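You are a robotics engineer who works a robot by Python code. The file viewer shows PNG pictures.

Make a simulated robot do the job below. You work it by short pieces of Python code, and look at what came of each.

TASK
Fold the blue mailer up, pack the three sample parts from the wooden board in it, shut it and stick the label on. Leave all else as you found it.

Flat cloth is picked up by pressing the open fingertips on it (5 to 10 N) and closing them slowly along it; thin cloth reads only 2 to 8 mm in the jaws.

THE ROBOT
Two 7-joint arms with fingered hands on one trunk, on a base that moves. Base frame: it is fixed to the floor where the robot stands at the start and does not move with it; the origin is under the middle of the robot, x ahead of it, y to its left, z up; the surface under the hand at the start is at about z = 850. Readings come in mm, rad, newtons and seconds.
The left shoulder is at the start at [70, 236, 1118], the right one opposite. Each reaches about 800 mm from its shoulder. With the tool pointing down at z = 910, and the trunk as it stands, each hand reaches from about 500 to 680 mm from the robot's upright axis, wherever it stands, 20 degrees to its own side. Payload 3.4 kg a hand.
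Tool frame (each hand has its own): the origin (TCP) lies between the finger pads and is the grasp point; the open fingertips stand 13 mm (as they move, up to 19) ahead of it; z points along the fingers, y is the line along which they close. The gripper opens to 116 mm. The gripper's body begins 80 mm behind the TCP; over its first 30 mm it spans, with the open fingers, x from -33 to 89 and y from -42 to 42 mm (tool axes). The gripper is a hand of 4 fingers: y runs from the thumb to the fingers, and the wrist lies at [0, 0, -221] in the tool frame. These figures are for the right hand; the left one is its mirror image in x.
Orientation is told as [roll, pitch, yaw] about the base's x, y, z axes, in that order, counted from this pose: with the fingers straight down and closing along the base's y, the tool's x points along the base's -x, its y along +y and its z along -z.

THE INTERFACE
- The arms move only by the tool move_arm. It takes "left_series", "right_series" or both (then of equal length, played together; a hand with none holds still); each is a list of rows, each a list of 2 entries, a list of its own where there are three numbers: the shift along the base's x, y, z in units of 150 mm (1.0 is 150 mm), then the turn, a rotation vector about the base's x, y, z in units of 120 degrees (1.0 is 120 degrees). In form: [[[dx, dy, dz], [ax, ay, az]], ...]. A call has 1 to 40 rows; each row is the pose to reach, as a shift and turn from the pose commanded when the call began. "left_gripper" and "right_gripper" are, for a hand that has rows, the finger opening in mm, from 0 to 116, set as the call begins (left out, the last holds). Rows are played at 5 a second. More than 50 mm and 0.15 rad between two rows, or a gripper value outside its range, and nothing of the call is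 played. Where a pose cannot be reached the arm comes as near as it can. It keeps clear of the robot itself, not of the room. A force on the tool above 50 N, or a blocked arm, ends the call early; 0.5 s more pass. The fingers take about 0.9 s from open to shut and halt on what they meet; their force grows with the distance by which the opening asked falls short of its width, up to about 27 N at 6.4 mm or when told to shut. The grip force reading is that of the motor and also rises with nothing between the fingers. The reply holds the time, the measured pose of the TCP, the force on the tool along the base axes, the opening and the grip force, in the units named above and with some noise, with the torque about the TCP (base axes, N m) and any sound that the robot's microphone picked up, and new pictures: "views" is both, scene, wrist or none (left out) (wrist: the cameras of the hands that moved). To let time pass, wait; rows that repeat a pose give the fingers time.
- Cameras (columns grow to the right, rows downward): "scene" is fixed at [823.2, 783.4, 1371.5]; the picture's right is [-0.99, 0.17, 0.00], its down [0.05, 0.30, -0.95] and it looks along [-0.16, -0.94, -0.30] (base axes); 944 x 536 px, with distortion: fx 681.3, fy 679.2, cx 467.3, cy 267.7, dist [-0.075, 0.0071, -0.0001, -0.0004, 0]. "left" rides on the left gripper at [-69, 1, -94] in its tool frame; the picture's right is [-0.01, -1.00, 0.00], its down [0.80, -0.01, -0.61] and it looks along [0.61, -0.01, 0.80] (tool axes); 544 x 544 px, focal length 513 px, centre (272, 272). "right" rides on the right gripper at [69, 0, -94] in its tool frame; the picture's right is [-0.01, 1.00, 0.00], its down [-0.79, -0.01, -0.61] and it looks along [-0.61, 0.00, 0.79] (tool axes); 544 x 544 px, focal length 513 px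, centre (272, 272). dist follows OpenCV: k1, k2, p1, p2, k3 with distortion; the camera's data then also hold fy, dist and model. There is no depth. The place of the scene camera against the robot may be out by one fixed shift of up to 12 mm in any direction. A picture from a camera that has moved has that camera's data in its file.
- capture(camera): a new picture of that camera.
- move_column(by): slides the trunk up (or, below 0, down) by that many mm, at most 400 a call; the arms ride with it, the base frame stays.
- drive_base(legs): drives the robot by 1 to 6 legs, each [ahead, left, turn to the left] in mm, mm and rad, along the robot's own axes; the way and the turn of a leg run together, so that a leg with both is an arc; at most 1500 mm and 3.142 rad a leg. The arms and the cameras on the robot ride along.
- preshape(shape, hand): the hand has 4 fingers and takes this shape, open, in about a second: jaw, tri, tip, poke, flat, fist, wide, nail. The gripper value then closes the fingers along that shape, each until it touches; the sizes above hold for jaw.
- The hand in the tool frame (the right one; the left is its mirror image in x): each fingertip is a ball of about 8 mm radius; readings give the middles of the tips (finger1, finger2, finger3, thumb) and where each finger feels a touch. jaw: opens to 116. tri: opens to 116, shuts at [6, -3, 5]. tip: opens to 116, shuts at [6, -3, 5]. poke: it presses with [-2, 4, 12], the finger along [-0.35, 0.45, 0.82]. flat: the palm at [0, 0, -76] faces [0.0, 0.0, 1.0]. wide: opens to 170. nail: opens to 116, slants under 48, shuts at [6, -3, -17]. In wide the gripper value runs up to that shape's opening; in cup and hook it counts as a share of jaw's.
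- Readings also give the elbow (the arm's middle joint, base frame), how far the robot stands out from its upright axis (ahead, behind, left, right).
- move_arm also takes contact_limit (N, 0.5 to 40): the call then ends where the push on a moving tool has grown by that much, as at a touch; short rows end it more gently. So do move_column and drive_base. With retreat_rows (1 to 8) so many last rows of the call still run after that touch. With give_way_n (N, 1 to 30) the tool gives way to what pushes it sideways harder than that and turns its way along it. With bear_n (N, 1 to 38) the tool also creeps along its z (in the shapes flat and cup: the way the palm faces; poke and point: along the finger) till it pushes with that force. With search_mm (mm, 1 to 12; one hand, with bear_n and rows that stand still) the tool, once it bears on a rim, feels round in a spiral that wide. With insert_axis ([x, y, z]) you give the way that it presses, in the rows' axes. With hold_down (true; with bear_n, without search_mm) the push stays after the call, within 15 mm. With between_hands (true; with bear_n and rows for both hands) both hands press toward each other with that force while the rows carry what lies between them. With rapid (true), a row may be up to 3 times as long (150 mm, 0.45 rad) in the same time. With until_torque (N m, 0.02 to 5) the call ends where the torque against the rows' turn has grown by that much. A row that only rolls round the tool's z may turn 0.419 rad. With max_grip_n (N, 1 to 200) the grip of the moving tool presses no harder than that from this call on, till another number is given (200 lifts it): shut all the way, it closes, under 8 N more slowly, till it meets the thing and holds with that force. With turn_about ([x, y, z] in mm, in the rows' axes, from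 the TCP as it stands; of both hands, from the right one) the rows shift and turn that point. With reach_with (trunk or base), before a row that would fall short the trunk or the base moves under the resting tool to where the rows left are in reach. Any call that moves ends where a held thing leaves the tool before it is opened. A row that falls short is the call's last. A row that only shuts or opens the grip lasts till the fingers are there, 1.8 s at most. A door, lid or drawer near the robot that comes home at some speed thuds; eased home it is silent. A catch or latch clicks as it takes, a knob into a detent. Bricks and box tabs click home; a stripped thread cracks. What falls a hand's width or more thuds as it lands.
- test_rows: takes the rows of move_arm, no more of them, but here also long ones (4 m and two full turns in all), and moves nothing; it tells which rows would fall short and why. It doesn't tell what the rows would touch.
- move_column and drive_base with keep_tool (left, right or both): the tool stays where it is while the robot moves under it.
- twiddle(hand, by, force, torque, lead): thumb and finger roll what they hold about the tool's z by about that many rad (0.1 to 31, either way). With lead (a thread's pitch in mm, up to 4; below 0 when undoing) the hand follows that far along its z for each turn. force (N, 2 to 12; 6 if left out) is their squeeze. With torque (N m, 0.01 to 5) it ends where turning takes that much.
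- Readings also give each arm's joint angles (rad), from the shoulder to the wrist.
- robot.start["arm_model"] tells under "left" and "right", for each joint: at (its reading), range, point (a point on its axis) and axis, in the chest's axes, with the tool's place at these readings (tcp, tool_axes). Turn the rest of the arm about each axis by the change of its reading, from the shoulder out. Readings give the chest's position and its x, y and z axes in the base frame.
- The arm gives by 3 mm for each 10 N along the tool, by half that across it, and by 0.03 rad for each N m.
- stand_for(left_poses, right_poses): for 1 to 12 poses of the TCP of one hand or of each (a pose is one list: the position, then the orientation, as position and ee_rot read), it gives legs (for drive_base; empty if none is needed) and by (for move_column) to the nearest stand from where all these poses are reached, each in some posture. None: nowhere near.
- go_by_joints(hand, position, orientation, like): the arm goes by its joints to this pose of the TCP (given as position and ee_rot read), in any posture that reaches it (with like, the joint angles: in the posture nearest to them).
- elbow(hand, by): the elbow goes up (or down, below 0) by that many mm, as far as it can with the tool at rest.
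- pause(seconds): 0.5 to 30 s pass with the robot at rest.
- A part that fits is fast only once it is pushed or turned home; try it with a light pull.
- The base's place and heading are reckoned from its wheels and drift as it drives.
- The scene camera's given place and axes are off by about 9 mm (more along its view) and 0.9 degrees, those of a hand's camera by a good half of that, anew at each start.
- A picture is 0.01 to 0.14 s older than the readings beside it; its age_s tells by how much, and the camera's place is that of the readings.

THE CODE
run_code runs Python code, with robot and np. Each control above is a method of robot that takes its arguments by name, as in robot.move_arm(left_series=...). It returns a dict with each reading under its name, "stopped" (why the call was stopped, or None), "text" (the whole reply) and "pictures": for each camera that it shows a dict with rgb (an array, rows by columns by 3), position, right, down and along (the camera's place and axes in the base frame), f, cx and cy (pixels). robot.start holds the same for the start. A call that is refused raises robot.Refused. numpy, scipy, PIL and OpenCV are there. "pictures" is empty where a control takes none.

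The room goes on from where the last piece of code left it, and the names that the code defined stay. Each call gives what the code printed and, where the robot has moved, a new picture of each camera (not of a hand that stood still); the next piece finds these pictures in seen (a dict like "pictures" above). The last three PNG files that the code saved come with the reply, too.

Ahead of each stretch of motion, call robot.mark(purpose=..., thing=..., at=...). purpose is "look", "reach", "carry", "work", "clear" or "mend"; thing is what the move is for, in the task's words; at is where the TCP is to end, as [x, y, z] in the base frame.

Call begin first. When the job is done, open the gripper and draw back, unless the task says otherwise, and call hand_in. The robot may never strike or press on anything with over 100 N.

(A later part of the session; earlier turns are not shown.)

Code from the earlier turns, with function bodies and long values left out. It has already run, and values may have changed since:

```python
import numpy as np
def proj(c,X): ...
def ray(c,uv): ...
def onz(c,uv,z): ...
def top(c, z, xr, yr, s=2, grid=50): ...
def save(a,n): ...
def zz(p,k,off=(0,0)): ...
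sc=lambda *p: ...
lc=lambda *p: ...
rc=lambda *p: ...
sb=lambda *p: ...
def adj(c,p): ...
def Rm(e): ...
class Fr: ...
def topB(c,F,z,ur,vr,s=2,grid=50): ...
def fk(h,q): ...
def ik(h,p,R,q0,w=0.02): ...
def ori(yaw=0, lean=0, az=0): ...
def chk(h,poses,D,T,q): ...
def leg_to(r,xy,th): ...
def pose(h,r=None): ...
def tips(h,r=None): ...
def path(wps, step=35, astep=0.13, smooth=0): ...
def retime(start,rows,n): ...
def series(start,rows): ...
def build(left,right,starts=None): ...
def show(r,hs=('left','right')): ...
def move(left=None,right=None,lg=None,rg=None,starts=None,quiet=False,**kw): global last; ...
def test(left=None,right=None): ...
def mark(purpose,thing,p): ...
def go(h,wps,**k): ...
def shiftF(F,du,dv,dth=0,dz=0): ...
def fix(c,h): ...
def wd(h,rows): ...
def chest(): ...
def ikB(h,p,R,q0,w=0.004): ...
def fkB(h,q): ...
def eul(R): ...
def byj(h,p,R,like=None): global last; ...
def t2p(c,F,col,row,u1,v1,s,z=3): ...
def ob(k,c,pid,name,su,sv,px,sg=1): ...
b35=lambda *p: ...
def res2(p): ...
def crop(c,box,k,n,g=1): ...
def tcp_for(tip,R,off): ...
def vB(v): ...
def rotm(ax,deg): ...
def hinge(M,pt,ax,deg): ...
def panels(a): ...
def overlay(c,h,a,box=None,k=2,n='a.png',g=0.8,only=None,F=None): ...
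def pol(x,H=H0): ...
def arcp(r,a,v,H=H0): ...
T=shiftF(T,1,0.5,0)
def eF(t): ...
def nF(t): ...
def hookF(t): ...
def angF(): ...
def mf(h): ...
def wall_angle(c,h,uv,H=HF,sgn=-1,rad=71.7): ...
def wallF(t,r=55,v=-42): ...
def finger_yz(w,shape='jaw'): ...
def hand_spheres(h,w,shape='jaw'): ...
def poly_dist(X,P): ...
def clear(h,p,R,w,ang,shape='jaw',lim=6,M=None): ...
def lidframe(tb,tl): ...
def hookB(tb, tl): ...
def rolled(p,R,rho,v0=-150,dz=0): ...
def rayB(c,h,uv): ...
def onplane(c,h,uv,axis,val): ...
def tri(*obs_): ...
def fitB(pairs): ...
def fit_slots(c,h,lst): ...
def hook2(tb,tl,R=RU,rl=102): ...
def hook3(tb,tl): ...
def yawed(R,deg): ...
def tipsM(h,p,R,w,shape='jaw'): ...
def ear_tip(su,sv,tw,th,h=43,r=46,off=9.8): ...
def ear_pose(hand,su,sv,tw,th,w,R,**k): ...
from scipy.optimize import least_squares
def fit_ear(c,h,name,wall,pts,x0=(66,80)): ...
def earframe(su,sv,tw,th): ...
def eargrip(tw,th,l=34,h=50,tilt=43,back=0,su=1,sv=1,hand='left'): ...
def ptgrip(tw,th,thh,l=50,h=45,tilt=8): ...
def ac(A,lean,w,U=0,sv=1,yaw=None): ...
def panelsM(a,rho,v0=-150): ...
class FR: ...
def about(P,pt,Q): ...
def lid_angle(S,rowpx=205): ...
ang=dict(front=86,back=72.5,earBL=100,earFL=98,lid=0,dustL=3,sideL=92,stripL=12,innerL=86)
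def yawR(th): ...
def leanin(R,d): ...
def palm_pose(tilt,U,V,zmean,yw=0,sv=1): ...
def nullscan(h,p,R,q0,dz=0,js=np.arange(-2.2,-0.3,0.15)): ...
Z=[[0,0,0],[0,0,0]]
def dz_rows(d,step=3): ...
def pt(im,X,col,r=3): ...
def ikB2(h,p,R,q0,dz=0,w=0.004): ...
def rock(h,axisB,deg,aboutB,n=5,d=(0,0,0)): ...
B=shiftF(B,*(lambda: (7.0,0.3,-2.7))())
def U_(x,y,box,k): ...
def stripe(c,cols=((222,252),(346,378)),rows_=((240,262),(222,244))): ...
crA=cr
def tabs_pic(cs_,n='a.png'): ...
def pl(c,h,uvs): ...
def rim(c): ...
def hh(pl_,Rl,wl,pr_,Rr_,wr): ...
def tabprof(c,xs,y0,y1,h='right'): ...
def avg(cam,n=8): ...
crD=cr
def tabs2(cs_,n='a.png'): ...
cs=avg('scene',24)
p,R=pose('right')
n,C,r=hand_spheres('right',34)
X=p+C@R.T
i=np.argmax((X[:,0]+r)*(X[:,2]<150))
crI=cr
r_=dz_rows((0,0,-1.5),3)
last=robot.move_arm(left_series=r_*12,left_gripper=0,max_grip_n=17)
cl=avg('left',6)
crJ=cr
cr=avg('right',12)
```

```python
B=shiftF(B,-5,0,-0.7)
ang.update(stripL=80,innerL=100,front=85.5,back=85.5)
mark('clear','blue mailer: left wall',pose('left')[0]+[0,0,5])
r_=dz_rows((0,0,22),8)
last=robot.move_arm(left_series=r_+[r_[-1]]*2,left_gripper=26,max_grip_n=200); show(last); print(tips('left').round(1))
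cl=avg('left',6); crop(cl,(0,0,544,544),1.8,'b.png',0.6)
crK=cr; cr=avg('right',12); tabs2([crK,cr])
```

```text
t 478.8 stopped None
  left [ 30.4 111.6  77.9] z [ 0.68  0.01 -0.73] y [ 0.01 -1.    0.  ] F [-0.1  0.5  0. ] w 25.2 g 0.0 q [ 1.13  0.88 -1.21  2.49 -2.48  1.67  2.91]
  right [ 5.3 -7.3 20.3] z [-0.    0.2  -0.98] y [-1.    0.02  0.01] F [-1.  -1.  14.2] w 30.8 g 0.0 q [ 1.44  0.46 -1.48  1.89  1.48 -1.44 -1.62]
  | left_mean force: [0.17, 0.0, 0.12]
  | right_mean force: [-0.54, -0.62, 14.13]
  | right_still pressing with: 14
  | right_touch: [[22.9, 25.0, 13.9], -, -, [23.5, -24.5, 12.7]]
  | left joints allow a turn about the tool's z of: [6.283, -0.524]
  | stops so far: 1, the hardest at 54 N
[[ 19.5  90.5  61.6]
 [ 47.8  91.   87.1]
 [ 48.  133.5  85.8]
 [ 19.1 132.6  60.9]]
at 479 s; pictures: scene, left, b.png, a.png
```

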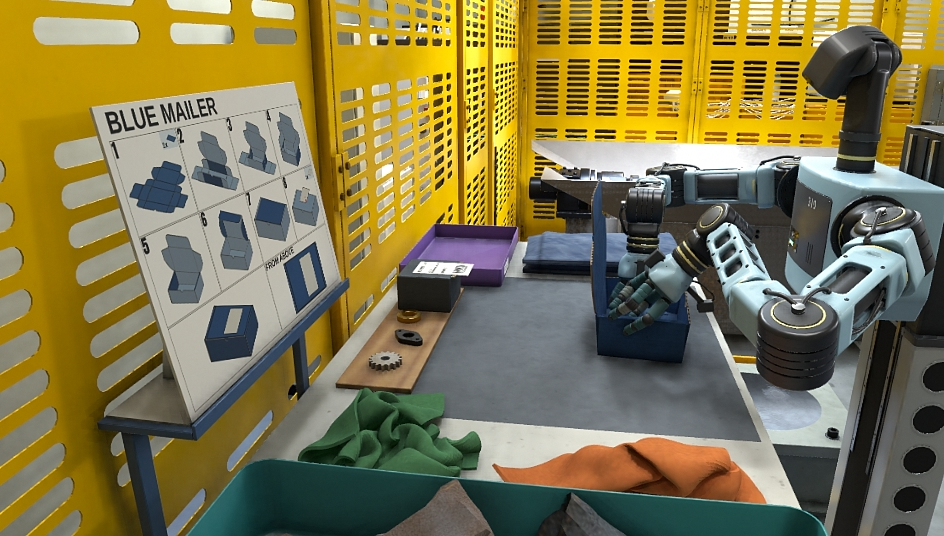

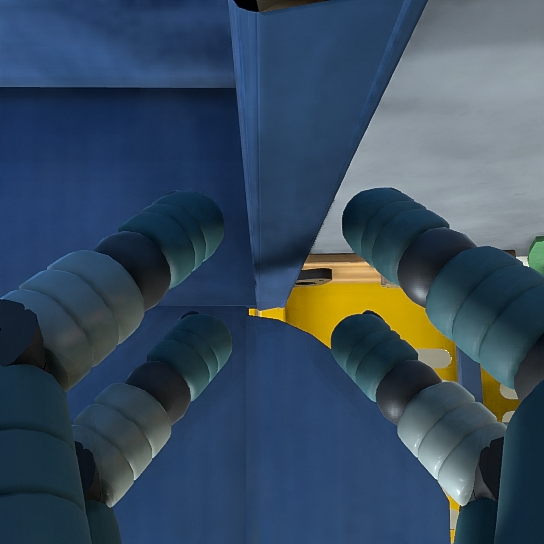

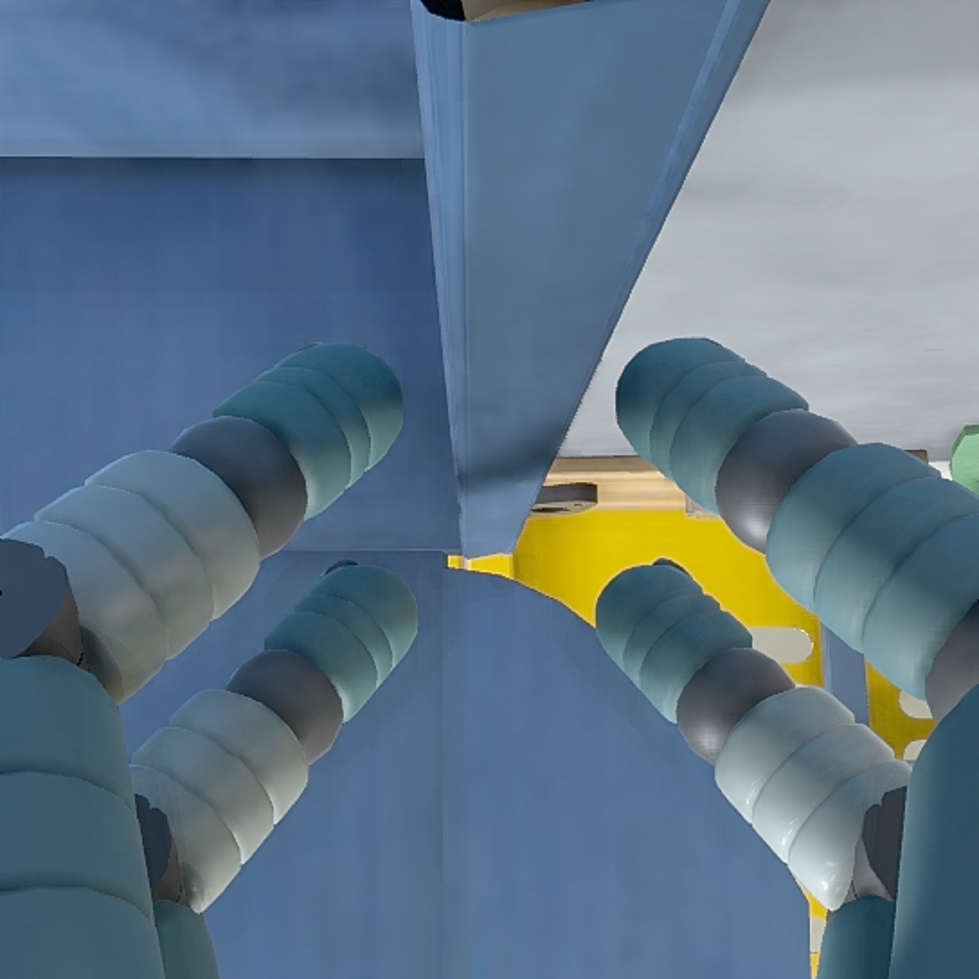

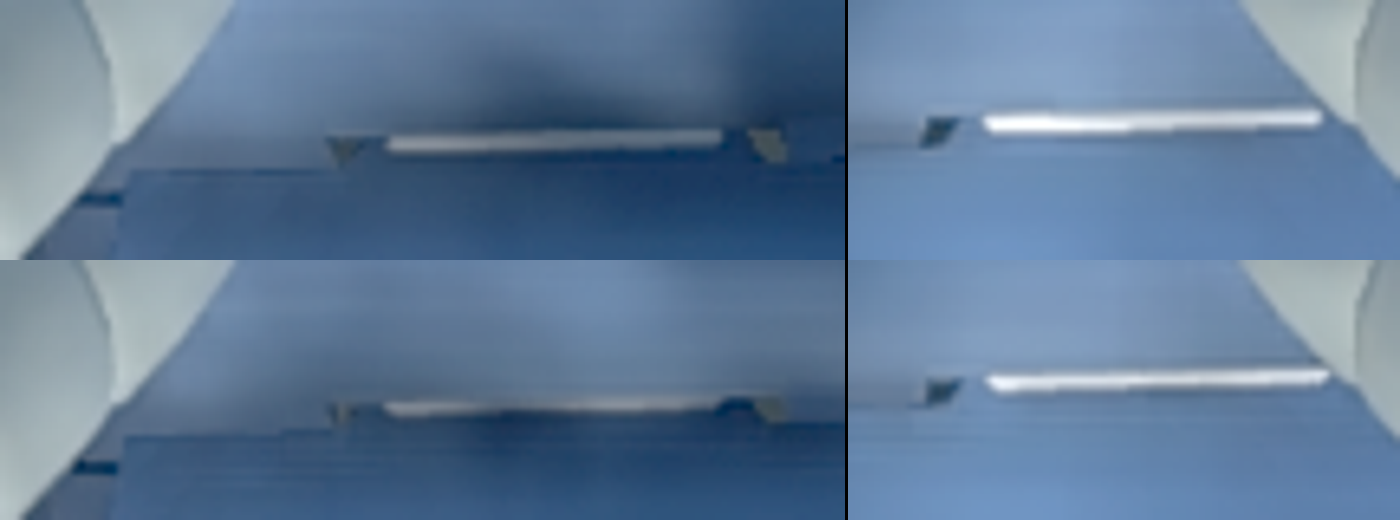

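```python
G=palm_pose(35,14,110.3,40,0)
print(clear('left',*G,26,ang,lim=6))
D=np.array([100,90,0.])
def sh(P,d): return (P[0]+np.array(d,float),P[1])
Gc=sh(rolled(*G,-7,114.6,1),D)
rowsL=path([G,sh(rolled(*G,-3,114.6,5),D*0.15),sh(rolled(*G,-7,114.6,6),D*0.9),Gc],step=22)
S0_=sh(ac((305,19),66,116,sv=-1),D)
pr,Rr=pose('right')
wpR=[(np.array([0,-20,120.]),ori(75,18,-90)),(np.array([20,-130,170.]),ori(30,45,-90)),sh(S0_,(-10,-10,50)),S0_]
rowsR=go('right',wpR,smooth=1); print(len(rowsL),len(rowsR))
print(robot.test_rows(**build(go('left',[G])+rowsL,None))['text'].split('\n')[0]); print(robot.test_rows(**build(None,rowsR))['text'].split('\n')[0])
seq=[sh(ac(A,l,w,sv=-1),D) for A,l,w in (((243,17),68,116),((222,34),73,116),((198,46),78,116),((168,52),85,116),((145,55),90,116),((122,55),96,116),((122.5,49),84,48),((126,54),44,42),((126,54),12,42))]+[sh(palm_pose(50,20,110.3,70,0,-1),D)]
q=last['right_joint angles']
for P in rowsR[3::4]+[S0_]+seq:
    q,e=ikB('right',*P,q); print(P[0].round(),q.round(2),round(e,1),wd('right',[P]))
def toT(pB): return T.b(B.w(np.array(pB,float)))
print('B origin in T',toT((0,0,0)),np.degrees(B.th-T.th))
n,C,r=hand_spheres('right',116)
for P in [S0_]+seq[:6]:
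    X=np.array([toT(x) for x in P[0]+C@P[1].T]); m=X[:,1]-r<-280
    print('over towels min z',(X[m,2]-r[m]).min().round(1) if m.any() else None,' min z',(X[:,2]-r).min().round(1))
```

```text
{}
7 17
every row is in reach
every row is in reach
[  3. -35. 127.] [ 1.53  0.65 -1.26  1.99  1.73 -1.47 -1.35] 0.0 [364.]
[ 14. -95. 154.] [ 1.4   1.   -1.12  2.07  1.94 -1.32 -1.2 ] 0.0 [345.]
[  43. -154.  157.] [ 1.14  1.24 -0.95  1.99  2.19 -1.19 -1.19] 0.0 [363.]
[  93. -197.  111.] [ 0.94  1.23 -0.96  1.71  2.47 -1.14 -1.33] 0.0 [423.]
[ 100. -193.   81.] [ 0.9   1.19 -0.99  1.65  2.45 -1.12 -1.39] 0.0 [433.]
[ 100. -133.   80.] [ 0.92  1.08 -1.02  1.71  2.39 -0.99 -1.31] 0.0 [423.]
[ 100. -117.   99.] [ 0.9   1.05 -0.99  1.71  2.45 -0.97 -1.33] 0.0 [422.]
[100. -99. 112.] [ 0.87  1.01 -0.96  1.71  2.51 -0.93 -1.37] 0.0 [421.]
[100. -77. 118.] [ 0.8   0.94 -0.92  1.7   2.58 -0.89 -1.45] 0.0 [425.]
[100. -60. 121.] [ 0.75  0.87 -0.9   1.68  2.62 -0.87 -1.52] 0.0 [429.]
[100. -44. 120.] [ 0.69  0.79 -0.86  1.63  2.67 -0.87 -1.61] 0.0 [437.]
[100. -34.  81.] [ 0.8   0.82 -1.    1.65  2.5  -0.82 -1.48] 0.0 [435.]
[100. -19.  78.] [ 1.32  0.72 -1.29  1.71  1.82 -1.05 -0.62] 0.0 [422.]
[100.  -9.  65.] [ 1.59  0.37 -1.5   1.47  1.66 -1.45 -0.38] 0.0 [466.]
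[116. -20.  73.] [ 1.65  0.35 -1.75  1.99  0.72 -1.57  0.22] 0.0 [363.]
B origin in T [15.01757831 12.84510484  0.        ] -4.565678120731351
over towels min z 77.1  min z 11.0
over towels min z 98.5  min z 9.0
over towels min z 111.4  min z 26.0
over towels min z 107.2  min z 38.0
over towels min z 89.1  min z 44.0
over towels min z 74.0  min z 47.0
over towels min z 49.6  min z 47.0
at 479 s; pictures: scene
```

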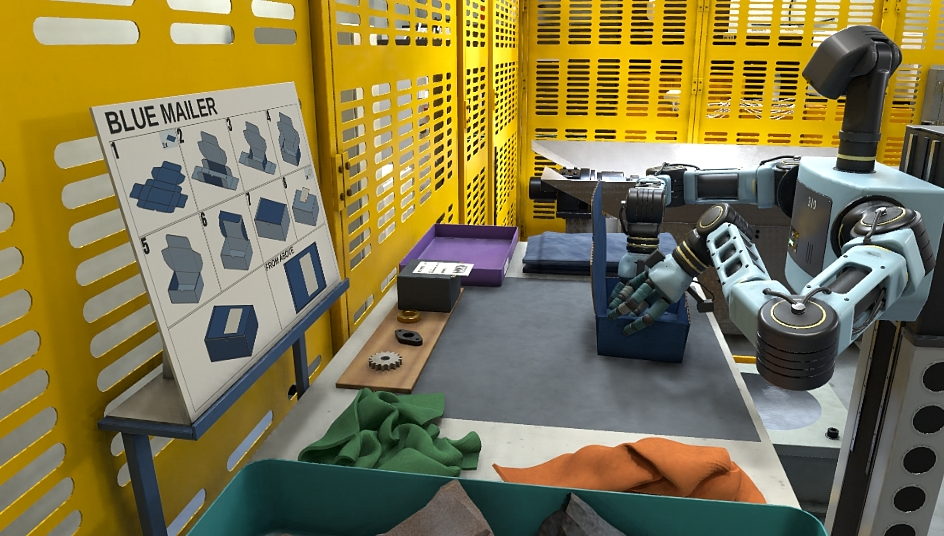

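```python
cs=avg('scene',4)
for z in (100,130,160,200):
    print(z,[toT(onplane(cs,'scene',[uv],2,z)[0]).round() for uv in ((260,461),(500,483),(800,513))])
for z in (100,130,160,200): print('rightcam',z,[toT(onplane(crA,'right',[uv],2,z)[0]+[-5,0,0]).round() for uv in ((220,523),(400,500))])
print('bin foot',[toT(onplane(crA,'right',[uv],2,0)[0]).round() for uv in ((215,460),(270,447))])
D=np.array([100,120,0.]); Gc=sh(rolled(*G,-7,114.6,1),D)
q=last['left_joint angles']; c,A=chest()
for P in (G,sh(G,D),Gc):
    q,e=ikB('left',*P,q); o=fk('left',q); print(q.round(2),e, toT(B.b(c+A@np.array(o[2][3]))).round())
print(toT(B.b(last['left_elbow'])))
```

```text
100 [array([460., 662., 100.]), array([202., 657., 100.]), array([-88., 666., 100.])]
130 [array([437., 703., 130.]), array([197., 699., 130.]), array([-72., 706., 130.])]
160 [array([414., 744., 160.]), array([192., 740., 160.]), array([-56., 747., 160.])]
200 [array([383., 798., 200.]), array([186., 795., 200.]), array([-35., 801., 200.])]
rightcam 100 [array([262., 691., 100.]), array([-11., 631., 100.])]
rightcam 130 [array([155., 369., 130.]), array([-12., 333., 130.])]
rightcam 160 [array([ 48.,  48., 160.]), array([-13.,  34., 160.])]
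rightcam 200 [array([ -94., -381.,  200.]), array([ -14., -363.,  200.])]
bin foot [array([285., 725.,   0.]), array([178., 680.,   0.])]
[ 1.09  0.87 -1.23  2.46 -2.39  1.66  2.9 ] 2.588183503944917e-05 [-138.  428.  167.]
[ 0.99  1.09 -1.01  2.11 -2.23  1.33  2.44] 0.005563272900253718 [-185.  467.  182.]
[ 0.96  1.16 -0.97  2.09 -2.11  1.2   2.41] 8.282578365540498e-05 [-202.  477.  188.]
[-136.31989619  428.39919658  176.9       ]
at 479 s; pictures: none, as the robot has not moved
```

```python
mark('reach','blue mailer: grip its left wall',G[0])
move(go('left',[G],step=20),quiet=True)
last=robot.move_arm(left_series=[Z],left_gripper=0); show(last); print(tips('left').round(1))
```

```text
t 481.8 stopped None
  left [ 11.2 111.1  42. ] z [ 0.58 -0.   -0.82] y [-0. -1. -0.] F [ 0.8 -0.4 -0.3] w 5.6 g 27.2 q [ 1.08  0.89 -1.22  2.48 -2.4   1.66  2.9 ]
  right [ 5.6 -7.2 20.2] z [ 0.    0.2  -0.98] y [-1.    0.02  0.  ] F [-2.5 -1.7 13.3] w 31.1 g 0.0 q [ 1.44  0.46 -1.48  1.9   1.48 -1.44 -1.61]
  | left_mean force: [0.54, 0.26, 0.05]
  | left_touch: [[-18.7, 4.8, 4.1], [18.9, 5.3, 4.4], [18.1, -4.3, 3.6], [-19.2, -3.8, 3.6]]
  | right_mean force: [-2.38, -0.56, 14.33]
  | right_still pressing with: 14
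  | right_touch: [[22.5, 25.7, 13.0], -, -, [22.9, -25.3, 14.0]]
  | left joints allow a turn about the tool's z of: [6.283, -0.524]
  | stops so far: 1, the hardest at 54 N
[[ -2.2 101.7  27.7]
 [ 28.6 100.6  50.3]
 [ 29.6 119.4  50. ]
 [ -2.  120.2  27.5]]
at 482 s; pictures: scene, left
```

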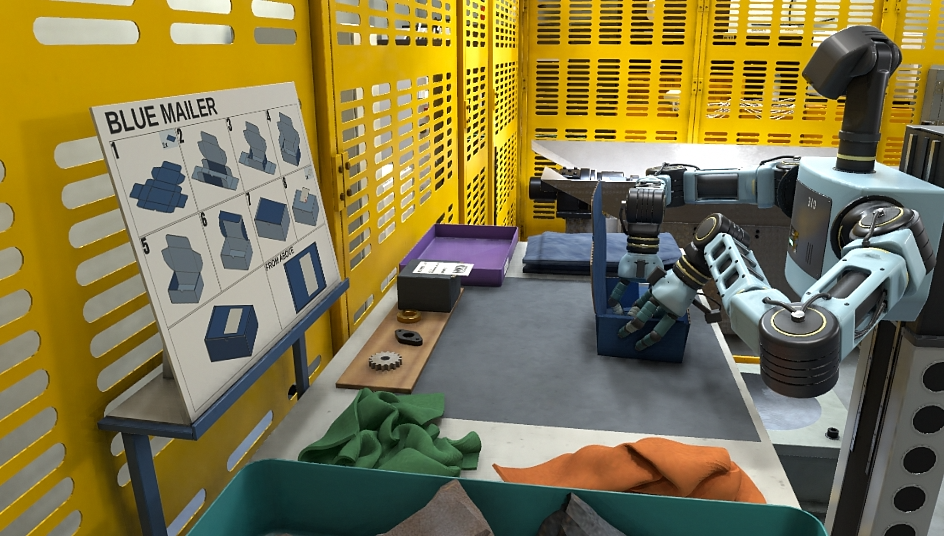

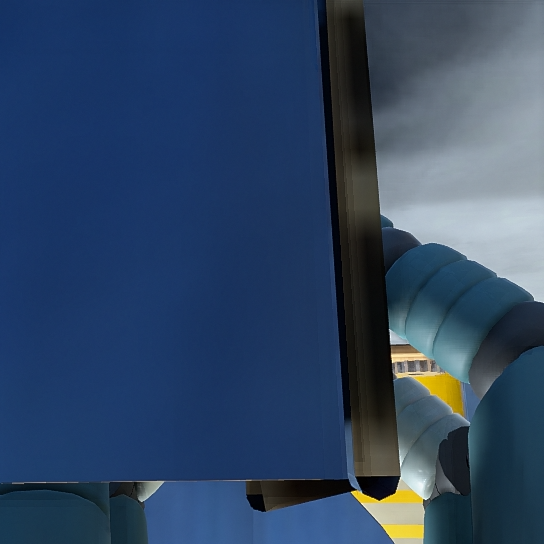

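```python
G=pose('left')
W1=(np.array([0,-45,135.]),ori(70,22,-90))
mark('clear','blue mailer: floor',W1[0])
move(None,go('right',[(np.array([2,-15,100.]),ori(84,14,-90)),W1],smooth=1),quiet=True)
Gc=sh(rolled(*G,-7,114.6,1),D)
rowsL=path([G,sh(rolled(*G,-3,114.6,5),D*0.12),sh(rolled(*G,-7,114.6,6),D*0.9),Gc],step=19)
S0_=sh(ac((305,22),66,116,sv=-1),D)
rowsR=go('right',[(np.array([25,-120,165.]),ori(30,45,-90)),sh(S0_,(-12,-8,45)),S0_],smooth=1)
print(len(rowsL),len(rowsR)); rowsL=rowsL+[rowsL[-1]]*(len(rowsR)-len(rowsL))
mark('carry','blue mailer: shift and tip it for the right side wall',Gc[0])
move(rowsL,rowsR,rg=116)
Bold=B; B=shiftF(B,*D[:2]); G=sh(G,-D*0)  # G stays valid in the new frame
cs=avg('scene',8); cr=avg('right',6)
ang.update(earFR=83,earBR=83)
overlay(cs,'scene',ang,(480,160,780,440),3.3,'a.png',F=FR(-7,114.6) if False else None); crop(cr,(0,0,544,544),1.8,'b.png',0.7)
```

```text
9 13
t 487.2 stopped None
  left [112.7 235.2  43.4] z [ 0.58 -0.09 -0.81] y [-0.   -0.99  0.11] F [-0.1  0.7 -1.6] w 6.1 g 26.9 q [ 1.04  1.2  -1.08  2.11 -2.11  1.15  2.45]
  right [  97.8 -162.1   83.1] z [-0.    0.91 -0.41] y [0.01 0.41 0.91] F [-0.  -1.1 -0.1] w 115.4 g 0.1 q [ 0.96  1.16 -1.06  1.72  2.43 -1.03 -1.33]
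  | left_touch: [[-18.9, 4.7, 4.7], [18.9, 6.1, 4.2], [19.7, -3.7, 3.7], [-19.5, -4.0, 4.5]]
  | left joints allow a turn about the tool's z of: [5.411, -0.524]
  | right joints allow a turn about the tool's z of: [4.538, -1.745]
  | stops so far: 1, the hardest at 54 N
at 487 s; pictures: scene, right, left, a.png, b.png
```

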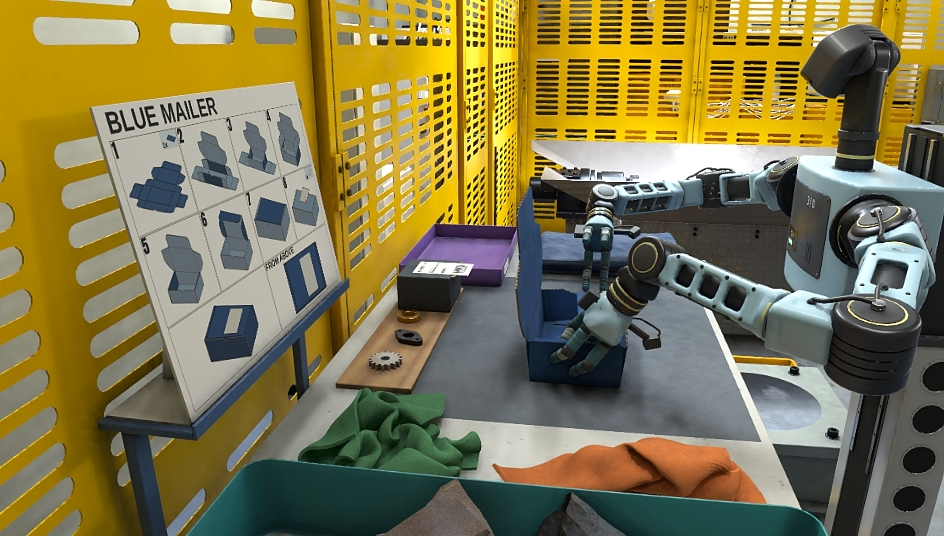

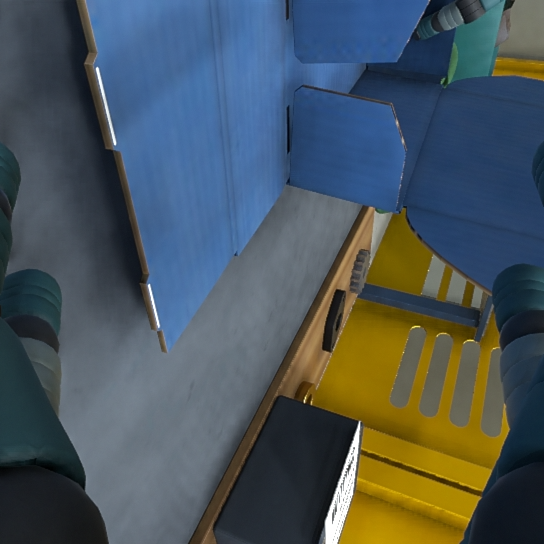

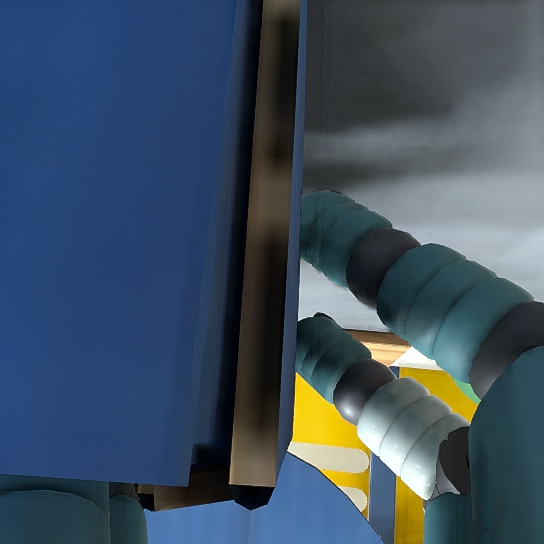

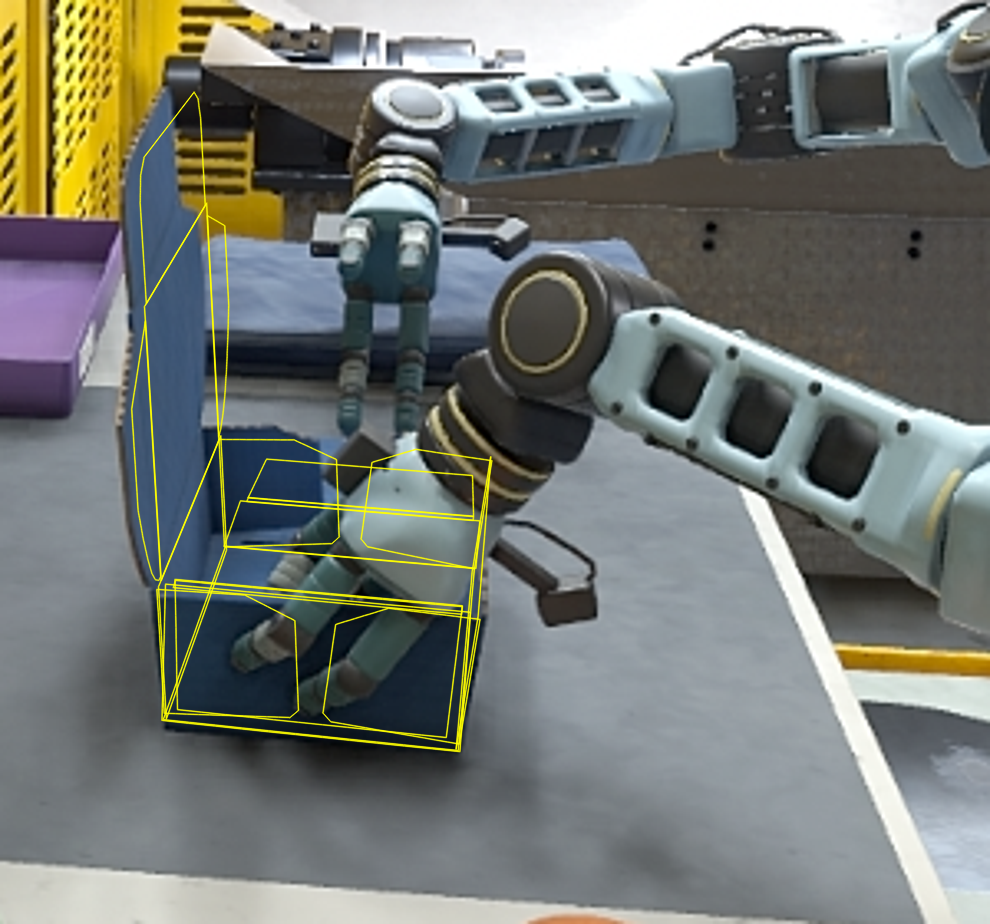

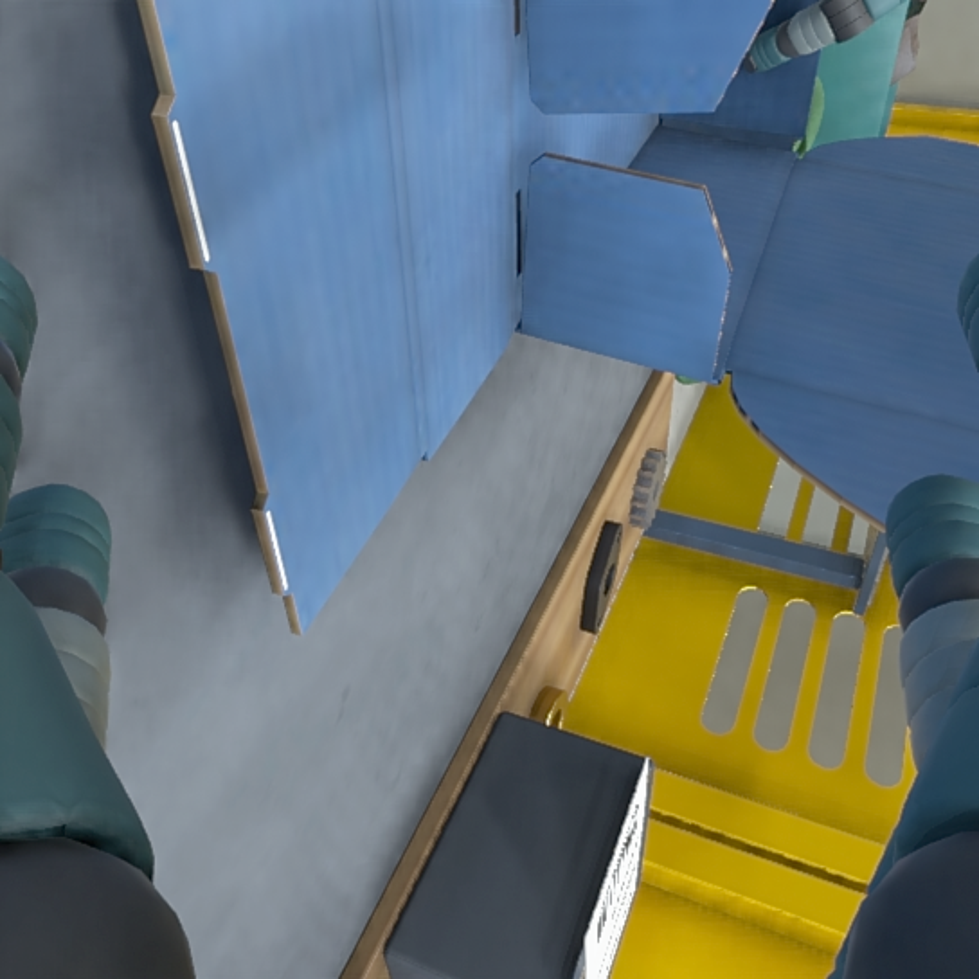

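```python
Rparts1=cr
k=1.8
obs=[((66,-264.8,2.2),(301,630)),((73,-187.7,2.2),(428,460)),((73,-113.5,2.2),(517,335)),((52.1,-264.8,2.2),(293,595)),((23.6,-264.8,2.2),(268,495)),((-23.6,-264.8,2.2),(218,272)),((-52.1,-264.8,2.2),(174,95)),((52.8,-109.45,2.2),(517,275)),((22.9,-109.45,2.2),(517,192)),((71.1,106,2.2),(661,115))]
ccr=fix(cr,'right')
def model(x,P):
    du,dv,th,rho,sag,dz,pit=x; out=[]
    for u,v,z in P:
        X=np.array([u,v,z],float)
        if v<-113.6: X=np.array([0,-113.5,1.1])+rotm((1,0,0),sag)@(X-[0,-113.5,1.1])
        X=np.array([0,114.6,0])+rotm((0,1,0),pit)@rotm((1,0,0),rho)@(X-[0,114.6,0]); X=rotm((0,0,1),th)@X+[du,dv,dz]; out.append(X)
    return np.array(out)
P=[o[0] for o in obs]; UV=(np.array([o[1] for o in obs])+.5)/k-.5
r=least_squares(lambda x:np.r_[(proj(ccr,B.w(model(x,P)))-UV).ravel(),x[5]*0.7,x[6]*1.0],np.zeros(7))
print(r.x.round(2),np.abs(r.fun).max()); print(model(r.x,[(0,-264.8,0),(0,-187,0),(0,-113,0),(0,114.6,0)]).round(1))
print(tips('right').round(1))
```

```text
[ 0.5   1.28  2.75 -2.54 -1.57 -1.05  0.95] 2.8669518732039734
[[  13.5 -262.6   19.9]
 [   9.7 -185.1   14.4]
 [   6.1 -111.4    9.1]
 [  -5.   115.8   -1.1]]
[[ -20.5 -251.2  141.2]
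 [  17.5 -251.2  141.9]
 [  16.7 -304.5   19.8]
 [ -21.5 -304.8   20.5]]
at 487 s; pictures: none, as the robot has not moved
```

```python
Gt=rolled(*G,-13,114.6,1)
mark('work','blue mailer: tip it for the right side wall',Gt[0])
move(go('left',[Gt],astep=0.06))
cr=avg('right',6); crop(cr,(0,0,544,544),1.8,'b.png',0.7)
```

```text
t 487.9 stopped None
  left [ 10.3 122.4  42.2] z [ 0.58 -0.19 -0.79] y [-0.01 -0.97  0.23] F [-0.3  0.4  0.7] w 6.1 g 27.1 q [ 1.    1.27 -1.05  2.09 -1.99  1.02  2.4 ]
  | left_touch: [[-19.2, 5.1, 3.7], [19.2, 6.1, 4.5], [19.0, -3.7, 4.4], [-18.8, -4.1, 4.5]]
  | left joints allow a turn about the tool's z of: [5.411, -0.524]
  | stops so far: 1, the hardest at 54 N
at 488 s; pictures: scene, left, b.png
```

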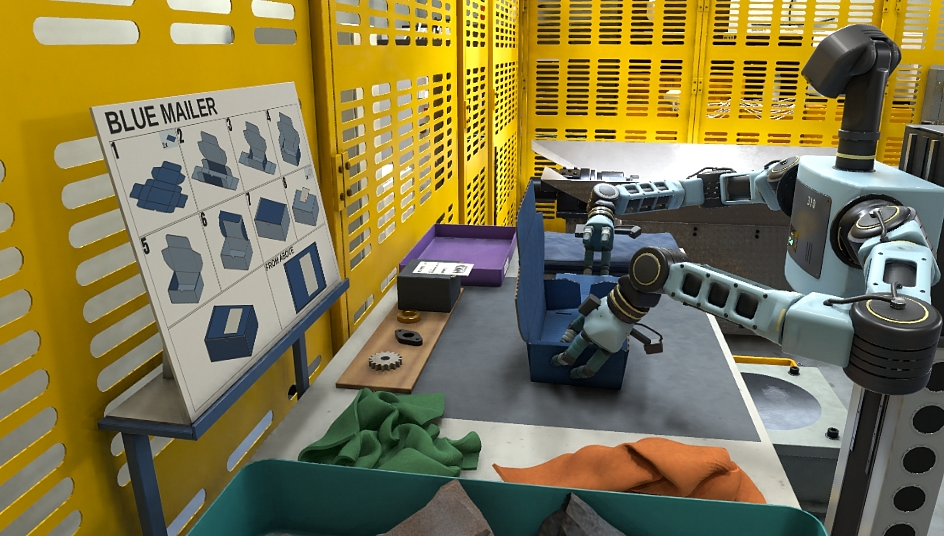

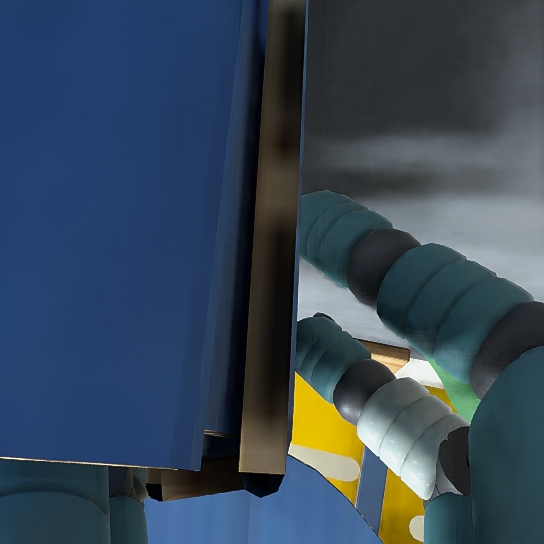

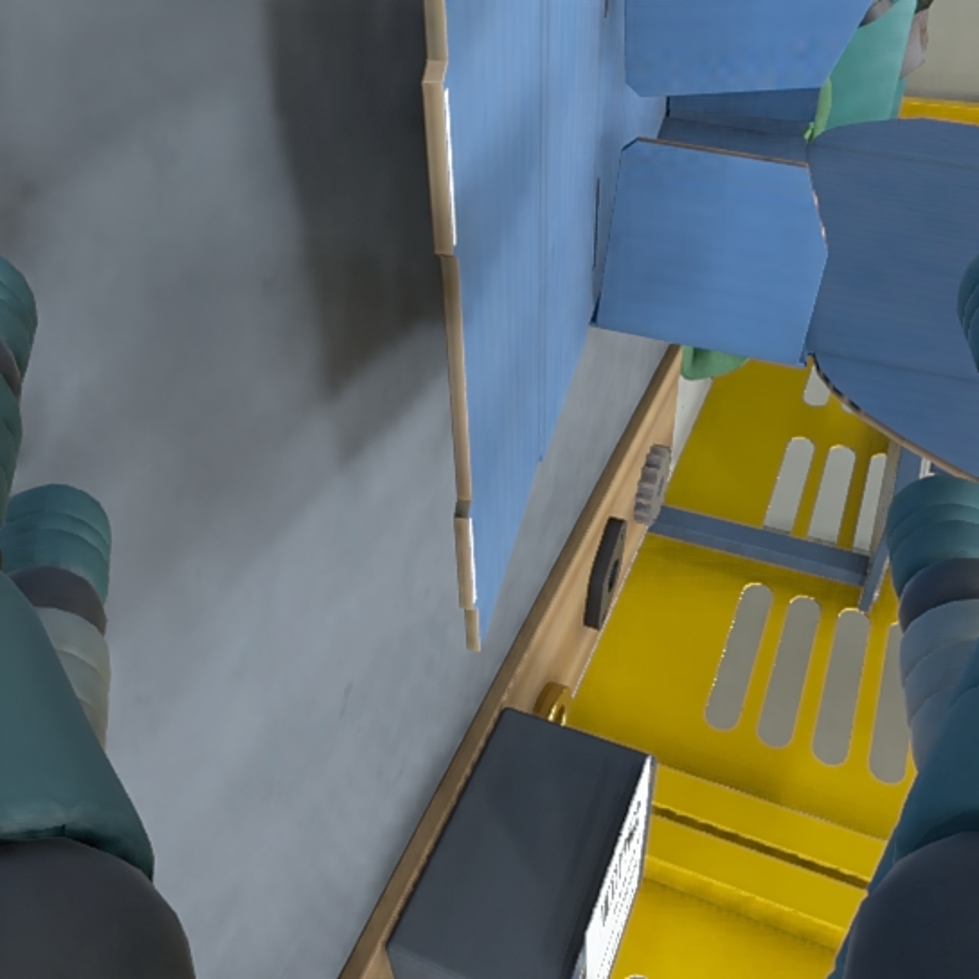

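```python
S1_=ac((243,18),68,116,U=4,sv=-1)
rowsR=go('right',[S1_],step=22); rowsL=go('left',[rolled(*G,-1,114.6,0)],astep=0.06)
pl0=pose('left'); nR,nL=len(rowsR),len(rowsL)
mark('reach','blue mailer: under the right side flap',S1_[0])
move([pl0]*nR+rowsL,rowsR+[rowsR[-1]]*nL)
last=robot.move_arm(left_series=[Z]*3,bear_n=28,insert_axis=vB((0,0,-1)),hold_down=True); show(last); print(tips('left').round(1),tips('right').round(1))
cr=avg('right',6); crop(cr,(0,0,544,544),1.8,'b.png',0.7)
```

```text
t 489.9 stopped None
  left [ 10.7 112.3  42.2] z [ 0.58 -0.02 -0.82] y [-0.   -1.    0.02] F [-0.5 -0.7  2.2] w 6.1 g 27.1 q [ 1.06  1.15 -1.09  2.13 -2.19  1.26  2.46]
  right [   4.7 -223.4   80.5] z [ 0.    0.93 -0.37] y [-0.    0.37  0.93] F [-0.   0.3 -0.5] w 115.1 g 0.0 q [ 0.99  1.03 -1.11  1.72  2.37 -0.92 -1.27]
  | left_touch: [[-19.0, 5.2, 3.9], [18.7, 4.8, 4.6], [18.9, -4.7, 4.2], [-19.1, -4.3, 4.5]]
  | right_touch: [-, -, -, [19.0, -50.6, -18.4]]
  | left joints allow a turn about the tool's z of: [5.585, -0.524]
  | right joints allow a turn about the tool's z of: [4.538, -1.92]
  | stops so far: 1, the hardest at 54 N
t 490.7 stopped None
  left [ 11.6 110.6  42.2] z [ 0.59 -0.02 -0.81] y [-0.   -1.    0.02] F [ 3.7  1.6 22.7] w 6.6 g 27.0 q [ 1.05  1.15 -1.09  2.13 -2.21  1.24  2.46]
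  right [   3.7 -224.    82.4] z [ 0.    0.93 -0.37] y [-0.    0.37  0.93] F [-0.1  0.4 -0.2] w 115.0 g 0.0 q [ 0.99  1.03 -1.11  1.72  2.37 -0.92 -1.27]
  | left_mean force: [2.14, 0.77, 14.18]
  | left_still pressing with: 28
  | left_touch: [[-18.7, 6.3, 3.8], [19.0, 4.3, 4.2], [18.4, -3.7, 3.2], [-17.7, -4.3, 2.9]]
  | right_mean force: [0.13, 0.31, -0.55]
  | right_touch: [-, -, -, [19.8, -52.2, -17.9]]
  | left joints allow a turn about the tool's z of: [5.585, -0.524]
  | stops so far: 1, the hardest at 54 N
[[ -1.8 100.9  28. ]
 [ 28.8 100.5  50.9]
 [ 29.2 119.8  49.8]
 [ -2.  118.1  28.6]] [[ -15.2 -195.4  141.5]
 [  22.7 -195.5  142.6]
 [  22.9 -244.    18. ]
 [ -14.3 -243.7   19.2]]
at 491 s; pictures: scene, right, left, b.png
```

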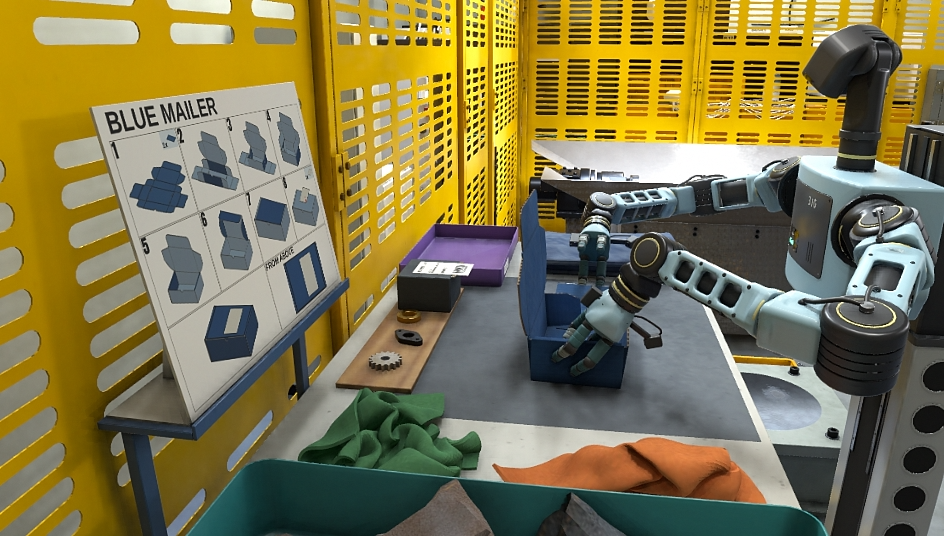

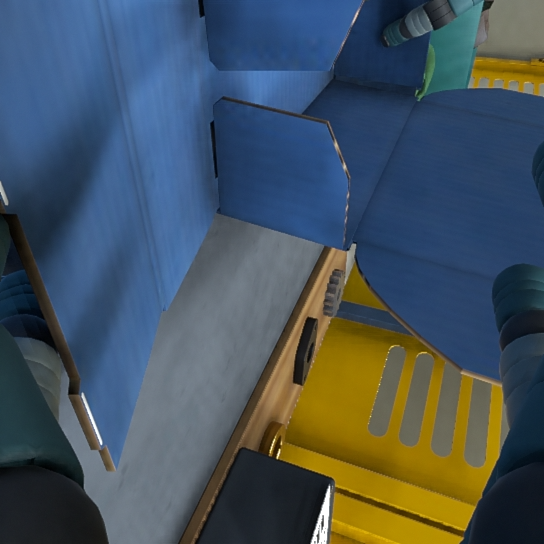

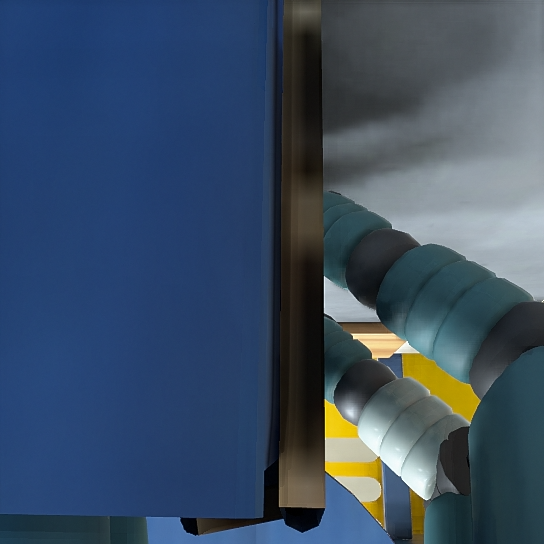

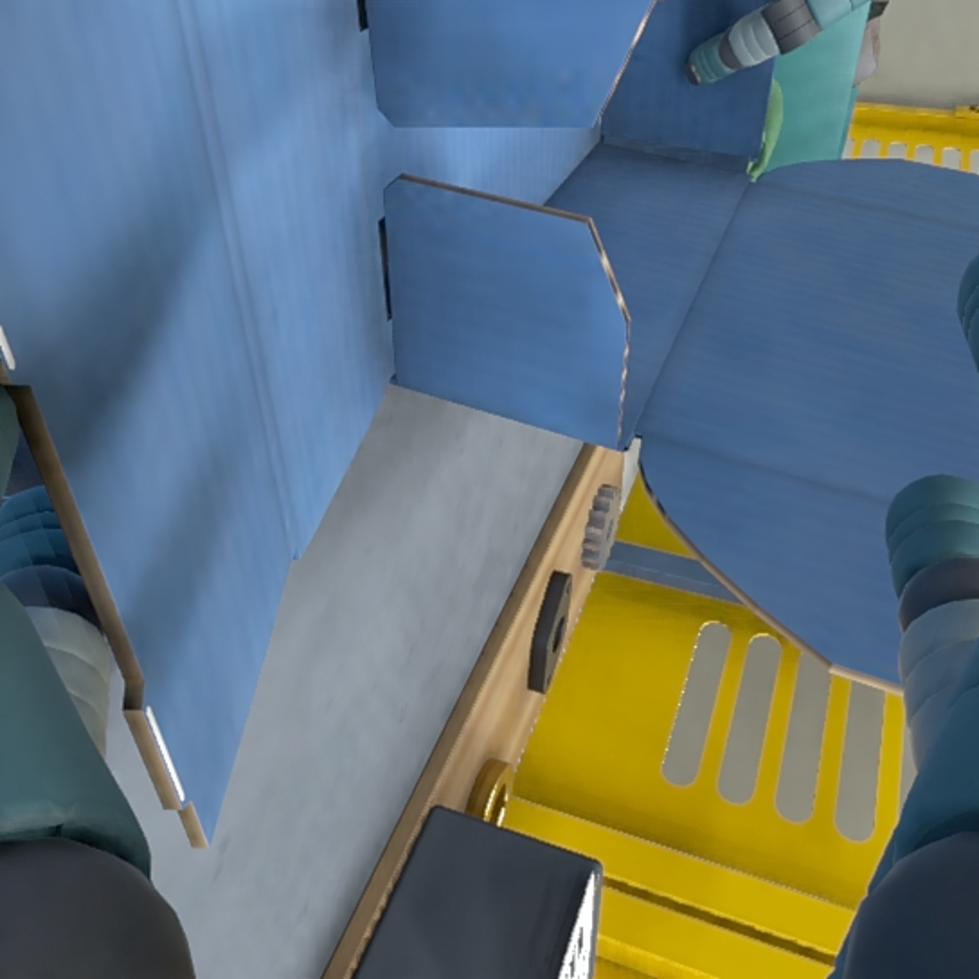

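```python
Rparts2=cr; ccr=fix(cr,'right')
obs=[((66,-264.8,2.2),(209,846)),((73,-187.7,2.2),(297,558)),((73,-113.5,2.2),(390,380)),((52.1,-264.8,2.2),(190,803)),((23.6,-264.8,2.2),(143,680)),((-23.6,-264.8,2.2),(33,388)),((52.8,-109.45,2.2),(388,320)),((22.9,-109.45,2.2),(380,220)),((-22.9,-109.45,2.2),(360,30)),((71.1,106,2.2),(603,142))]
P=[o[0] for o in obs]; UV=(np.array([o[1] for o in obs])+.5)/k-.5
r=least_squares(lambda x:np.r_[(proj(ccr,B.w(model(x,P)))-UV).ravel(),x[5]*1.5,x[6]*2.0,x[3]*1.0],np.zeros(7))
print(r.x.round(2),np.abs(r.fun).max()); x0=r.x
def M_(X):
    return model(np.r_[x0[:4],0,x0[5:]],[(u,max(v,-113.5),z) for u,v,z in X])+np.array([[0,min(v+113.5,0),0] for u,v,z in X])
def earfit(w,uvs,idx):
    def f(y):
        a=dict(ang); a[w]=y[0]; a['ear'+w[0].upper()+'R']=y[1]
        X=panels(a)['ear'+w[0].upper()+'R'][idx]
        return (proj(ccr,B.w(M_(X)))-((np.array(uvs)+.5)/k-.5)).ravel()
    r=least_squares(f,[85,85]); print(w,r.x.round(1),np.abs(r.fun).max().round(1))
earfit('back',[(401,176),(590,218),(629,320),(622,448)],[2,3,4,5]); earfit('front',[(393,127),(598,127)],[2,3])
```

```text
[ -0.06   0.83   1.31   0.49 -16.18   0.9    0.94] 14.003244380690887
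back [84.2 83.9] 7.8
front [84.  81.2] 5.0
at 491 s; pictures: none, as the robot has not moved
```

```python
B=shiftF(B,0,0.8,1.2); ang.update(front=84.5,back=84.5,earBR=84,earFR=81)
wps=[ac(A,l,116,U=1,sv=-1) for A,l in (((222,34),73),((198,46),78),((168,52),85),((145,55),90),((124,55),96))]
rows=go('right',wps,step=16,astep=0.08); print(len(rows)); print(robot.test_rows(**build(None,rows))['text'].split('\n')[0])
mark('work','blue mailer: right side wall up',wps[-1][0])
move(None,rows); print(tips('right').round(1),mf('left'))
cr=avg('right',6); crop(cr,(0,0,544,544),1.8,'b.png',0.7); cs=avg('scene',6); crop(cs,(490,200,700,400),4.6,'a.png',0.6)
```

```text
7
every row is in reach
t 492.7 stopped stopped in row 7 (right hand): the arm was blocked (forearm on something outside); the commanded pose is now the measured one
  right [   3.2 -145.6  119.7] z [-0.    1.    0.03] y [-0.   -0.03  1.  ] F [-0.6 -1.1  0.2] w 115.3 g 0.0 q [ 0.73  0.72 -0.84  1.62  2.5  -0.88 -1.46]
  | left_touch: [[-18.8, 6.1, 4.5], [19.0, 4.8, 3.9], [18.9, -3.5, 4.4], [-18.9, -4.2, 3.4]]
  | right_touch: [-, -, [-19.9, -62.3, 12.1], [18.7, -62.0, 12.0]]
  | right joints allow a turn about the tool's z of: [4.712, -1.745]
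  | the right forearm leant on something, up to 13 N
  | stops so far: 2, the hardest at 54 N
  | stopped in row 7 (right hand): the arm was blocked (forearm on something outside); the commanded pose is now the measured one
[[ -15.8 -142.6  185.2]
 [  22.1 -142.9  186.2]
 [  22.8 -138.5   54.3]
 [ -16.1 -138.3   55.3]] [-1.4  0.5  4. ]
at 493 s; pictures: scene, right, b.png, a.png
```

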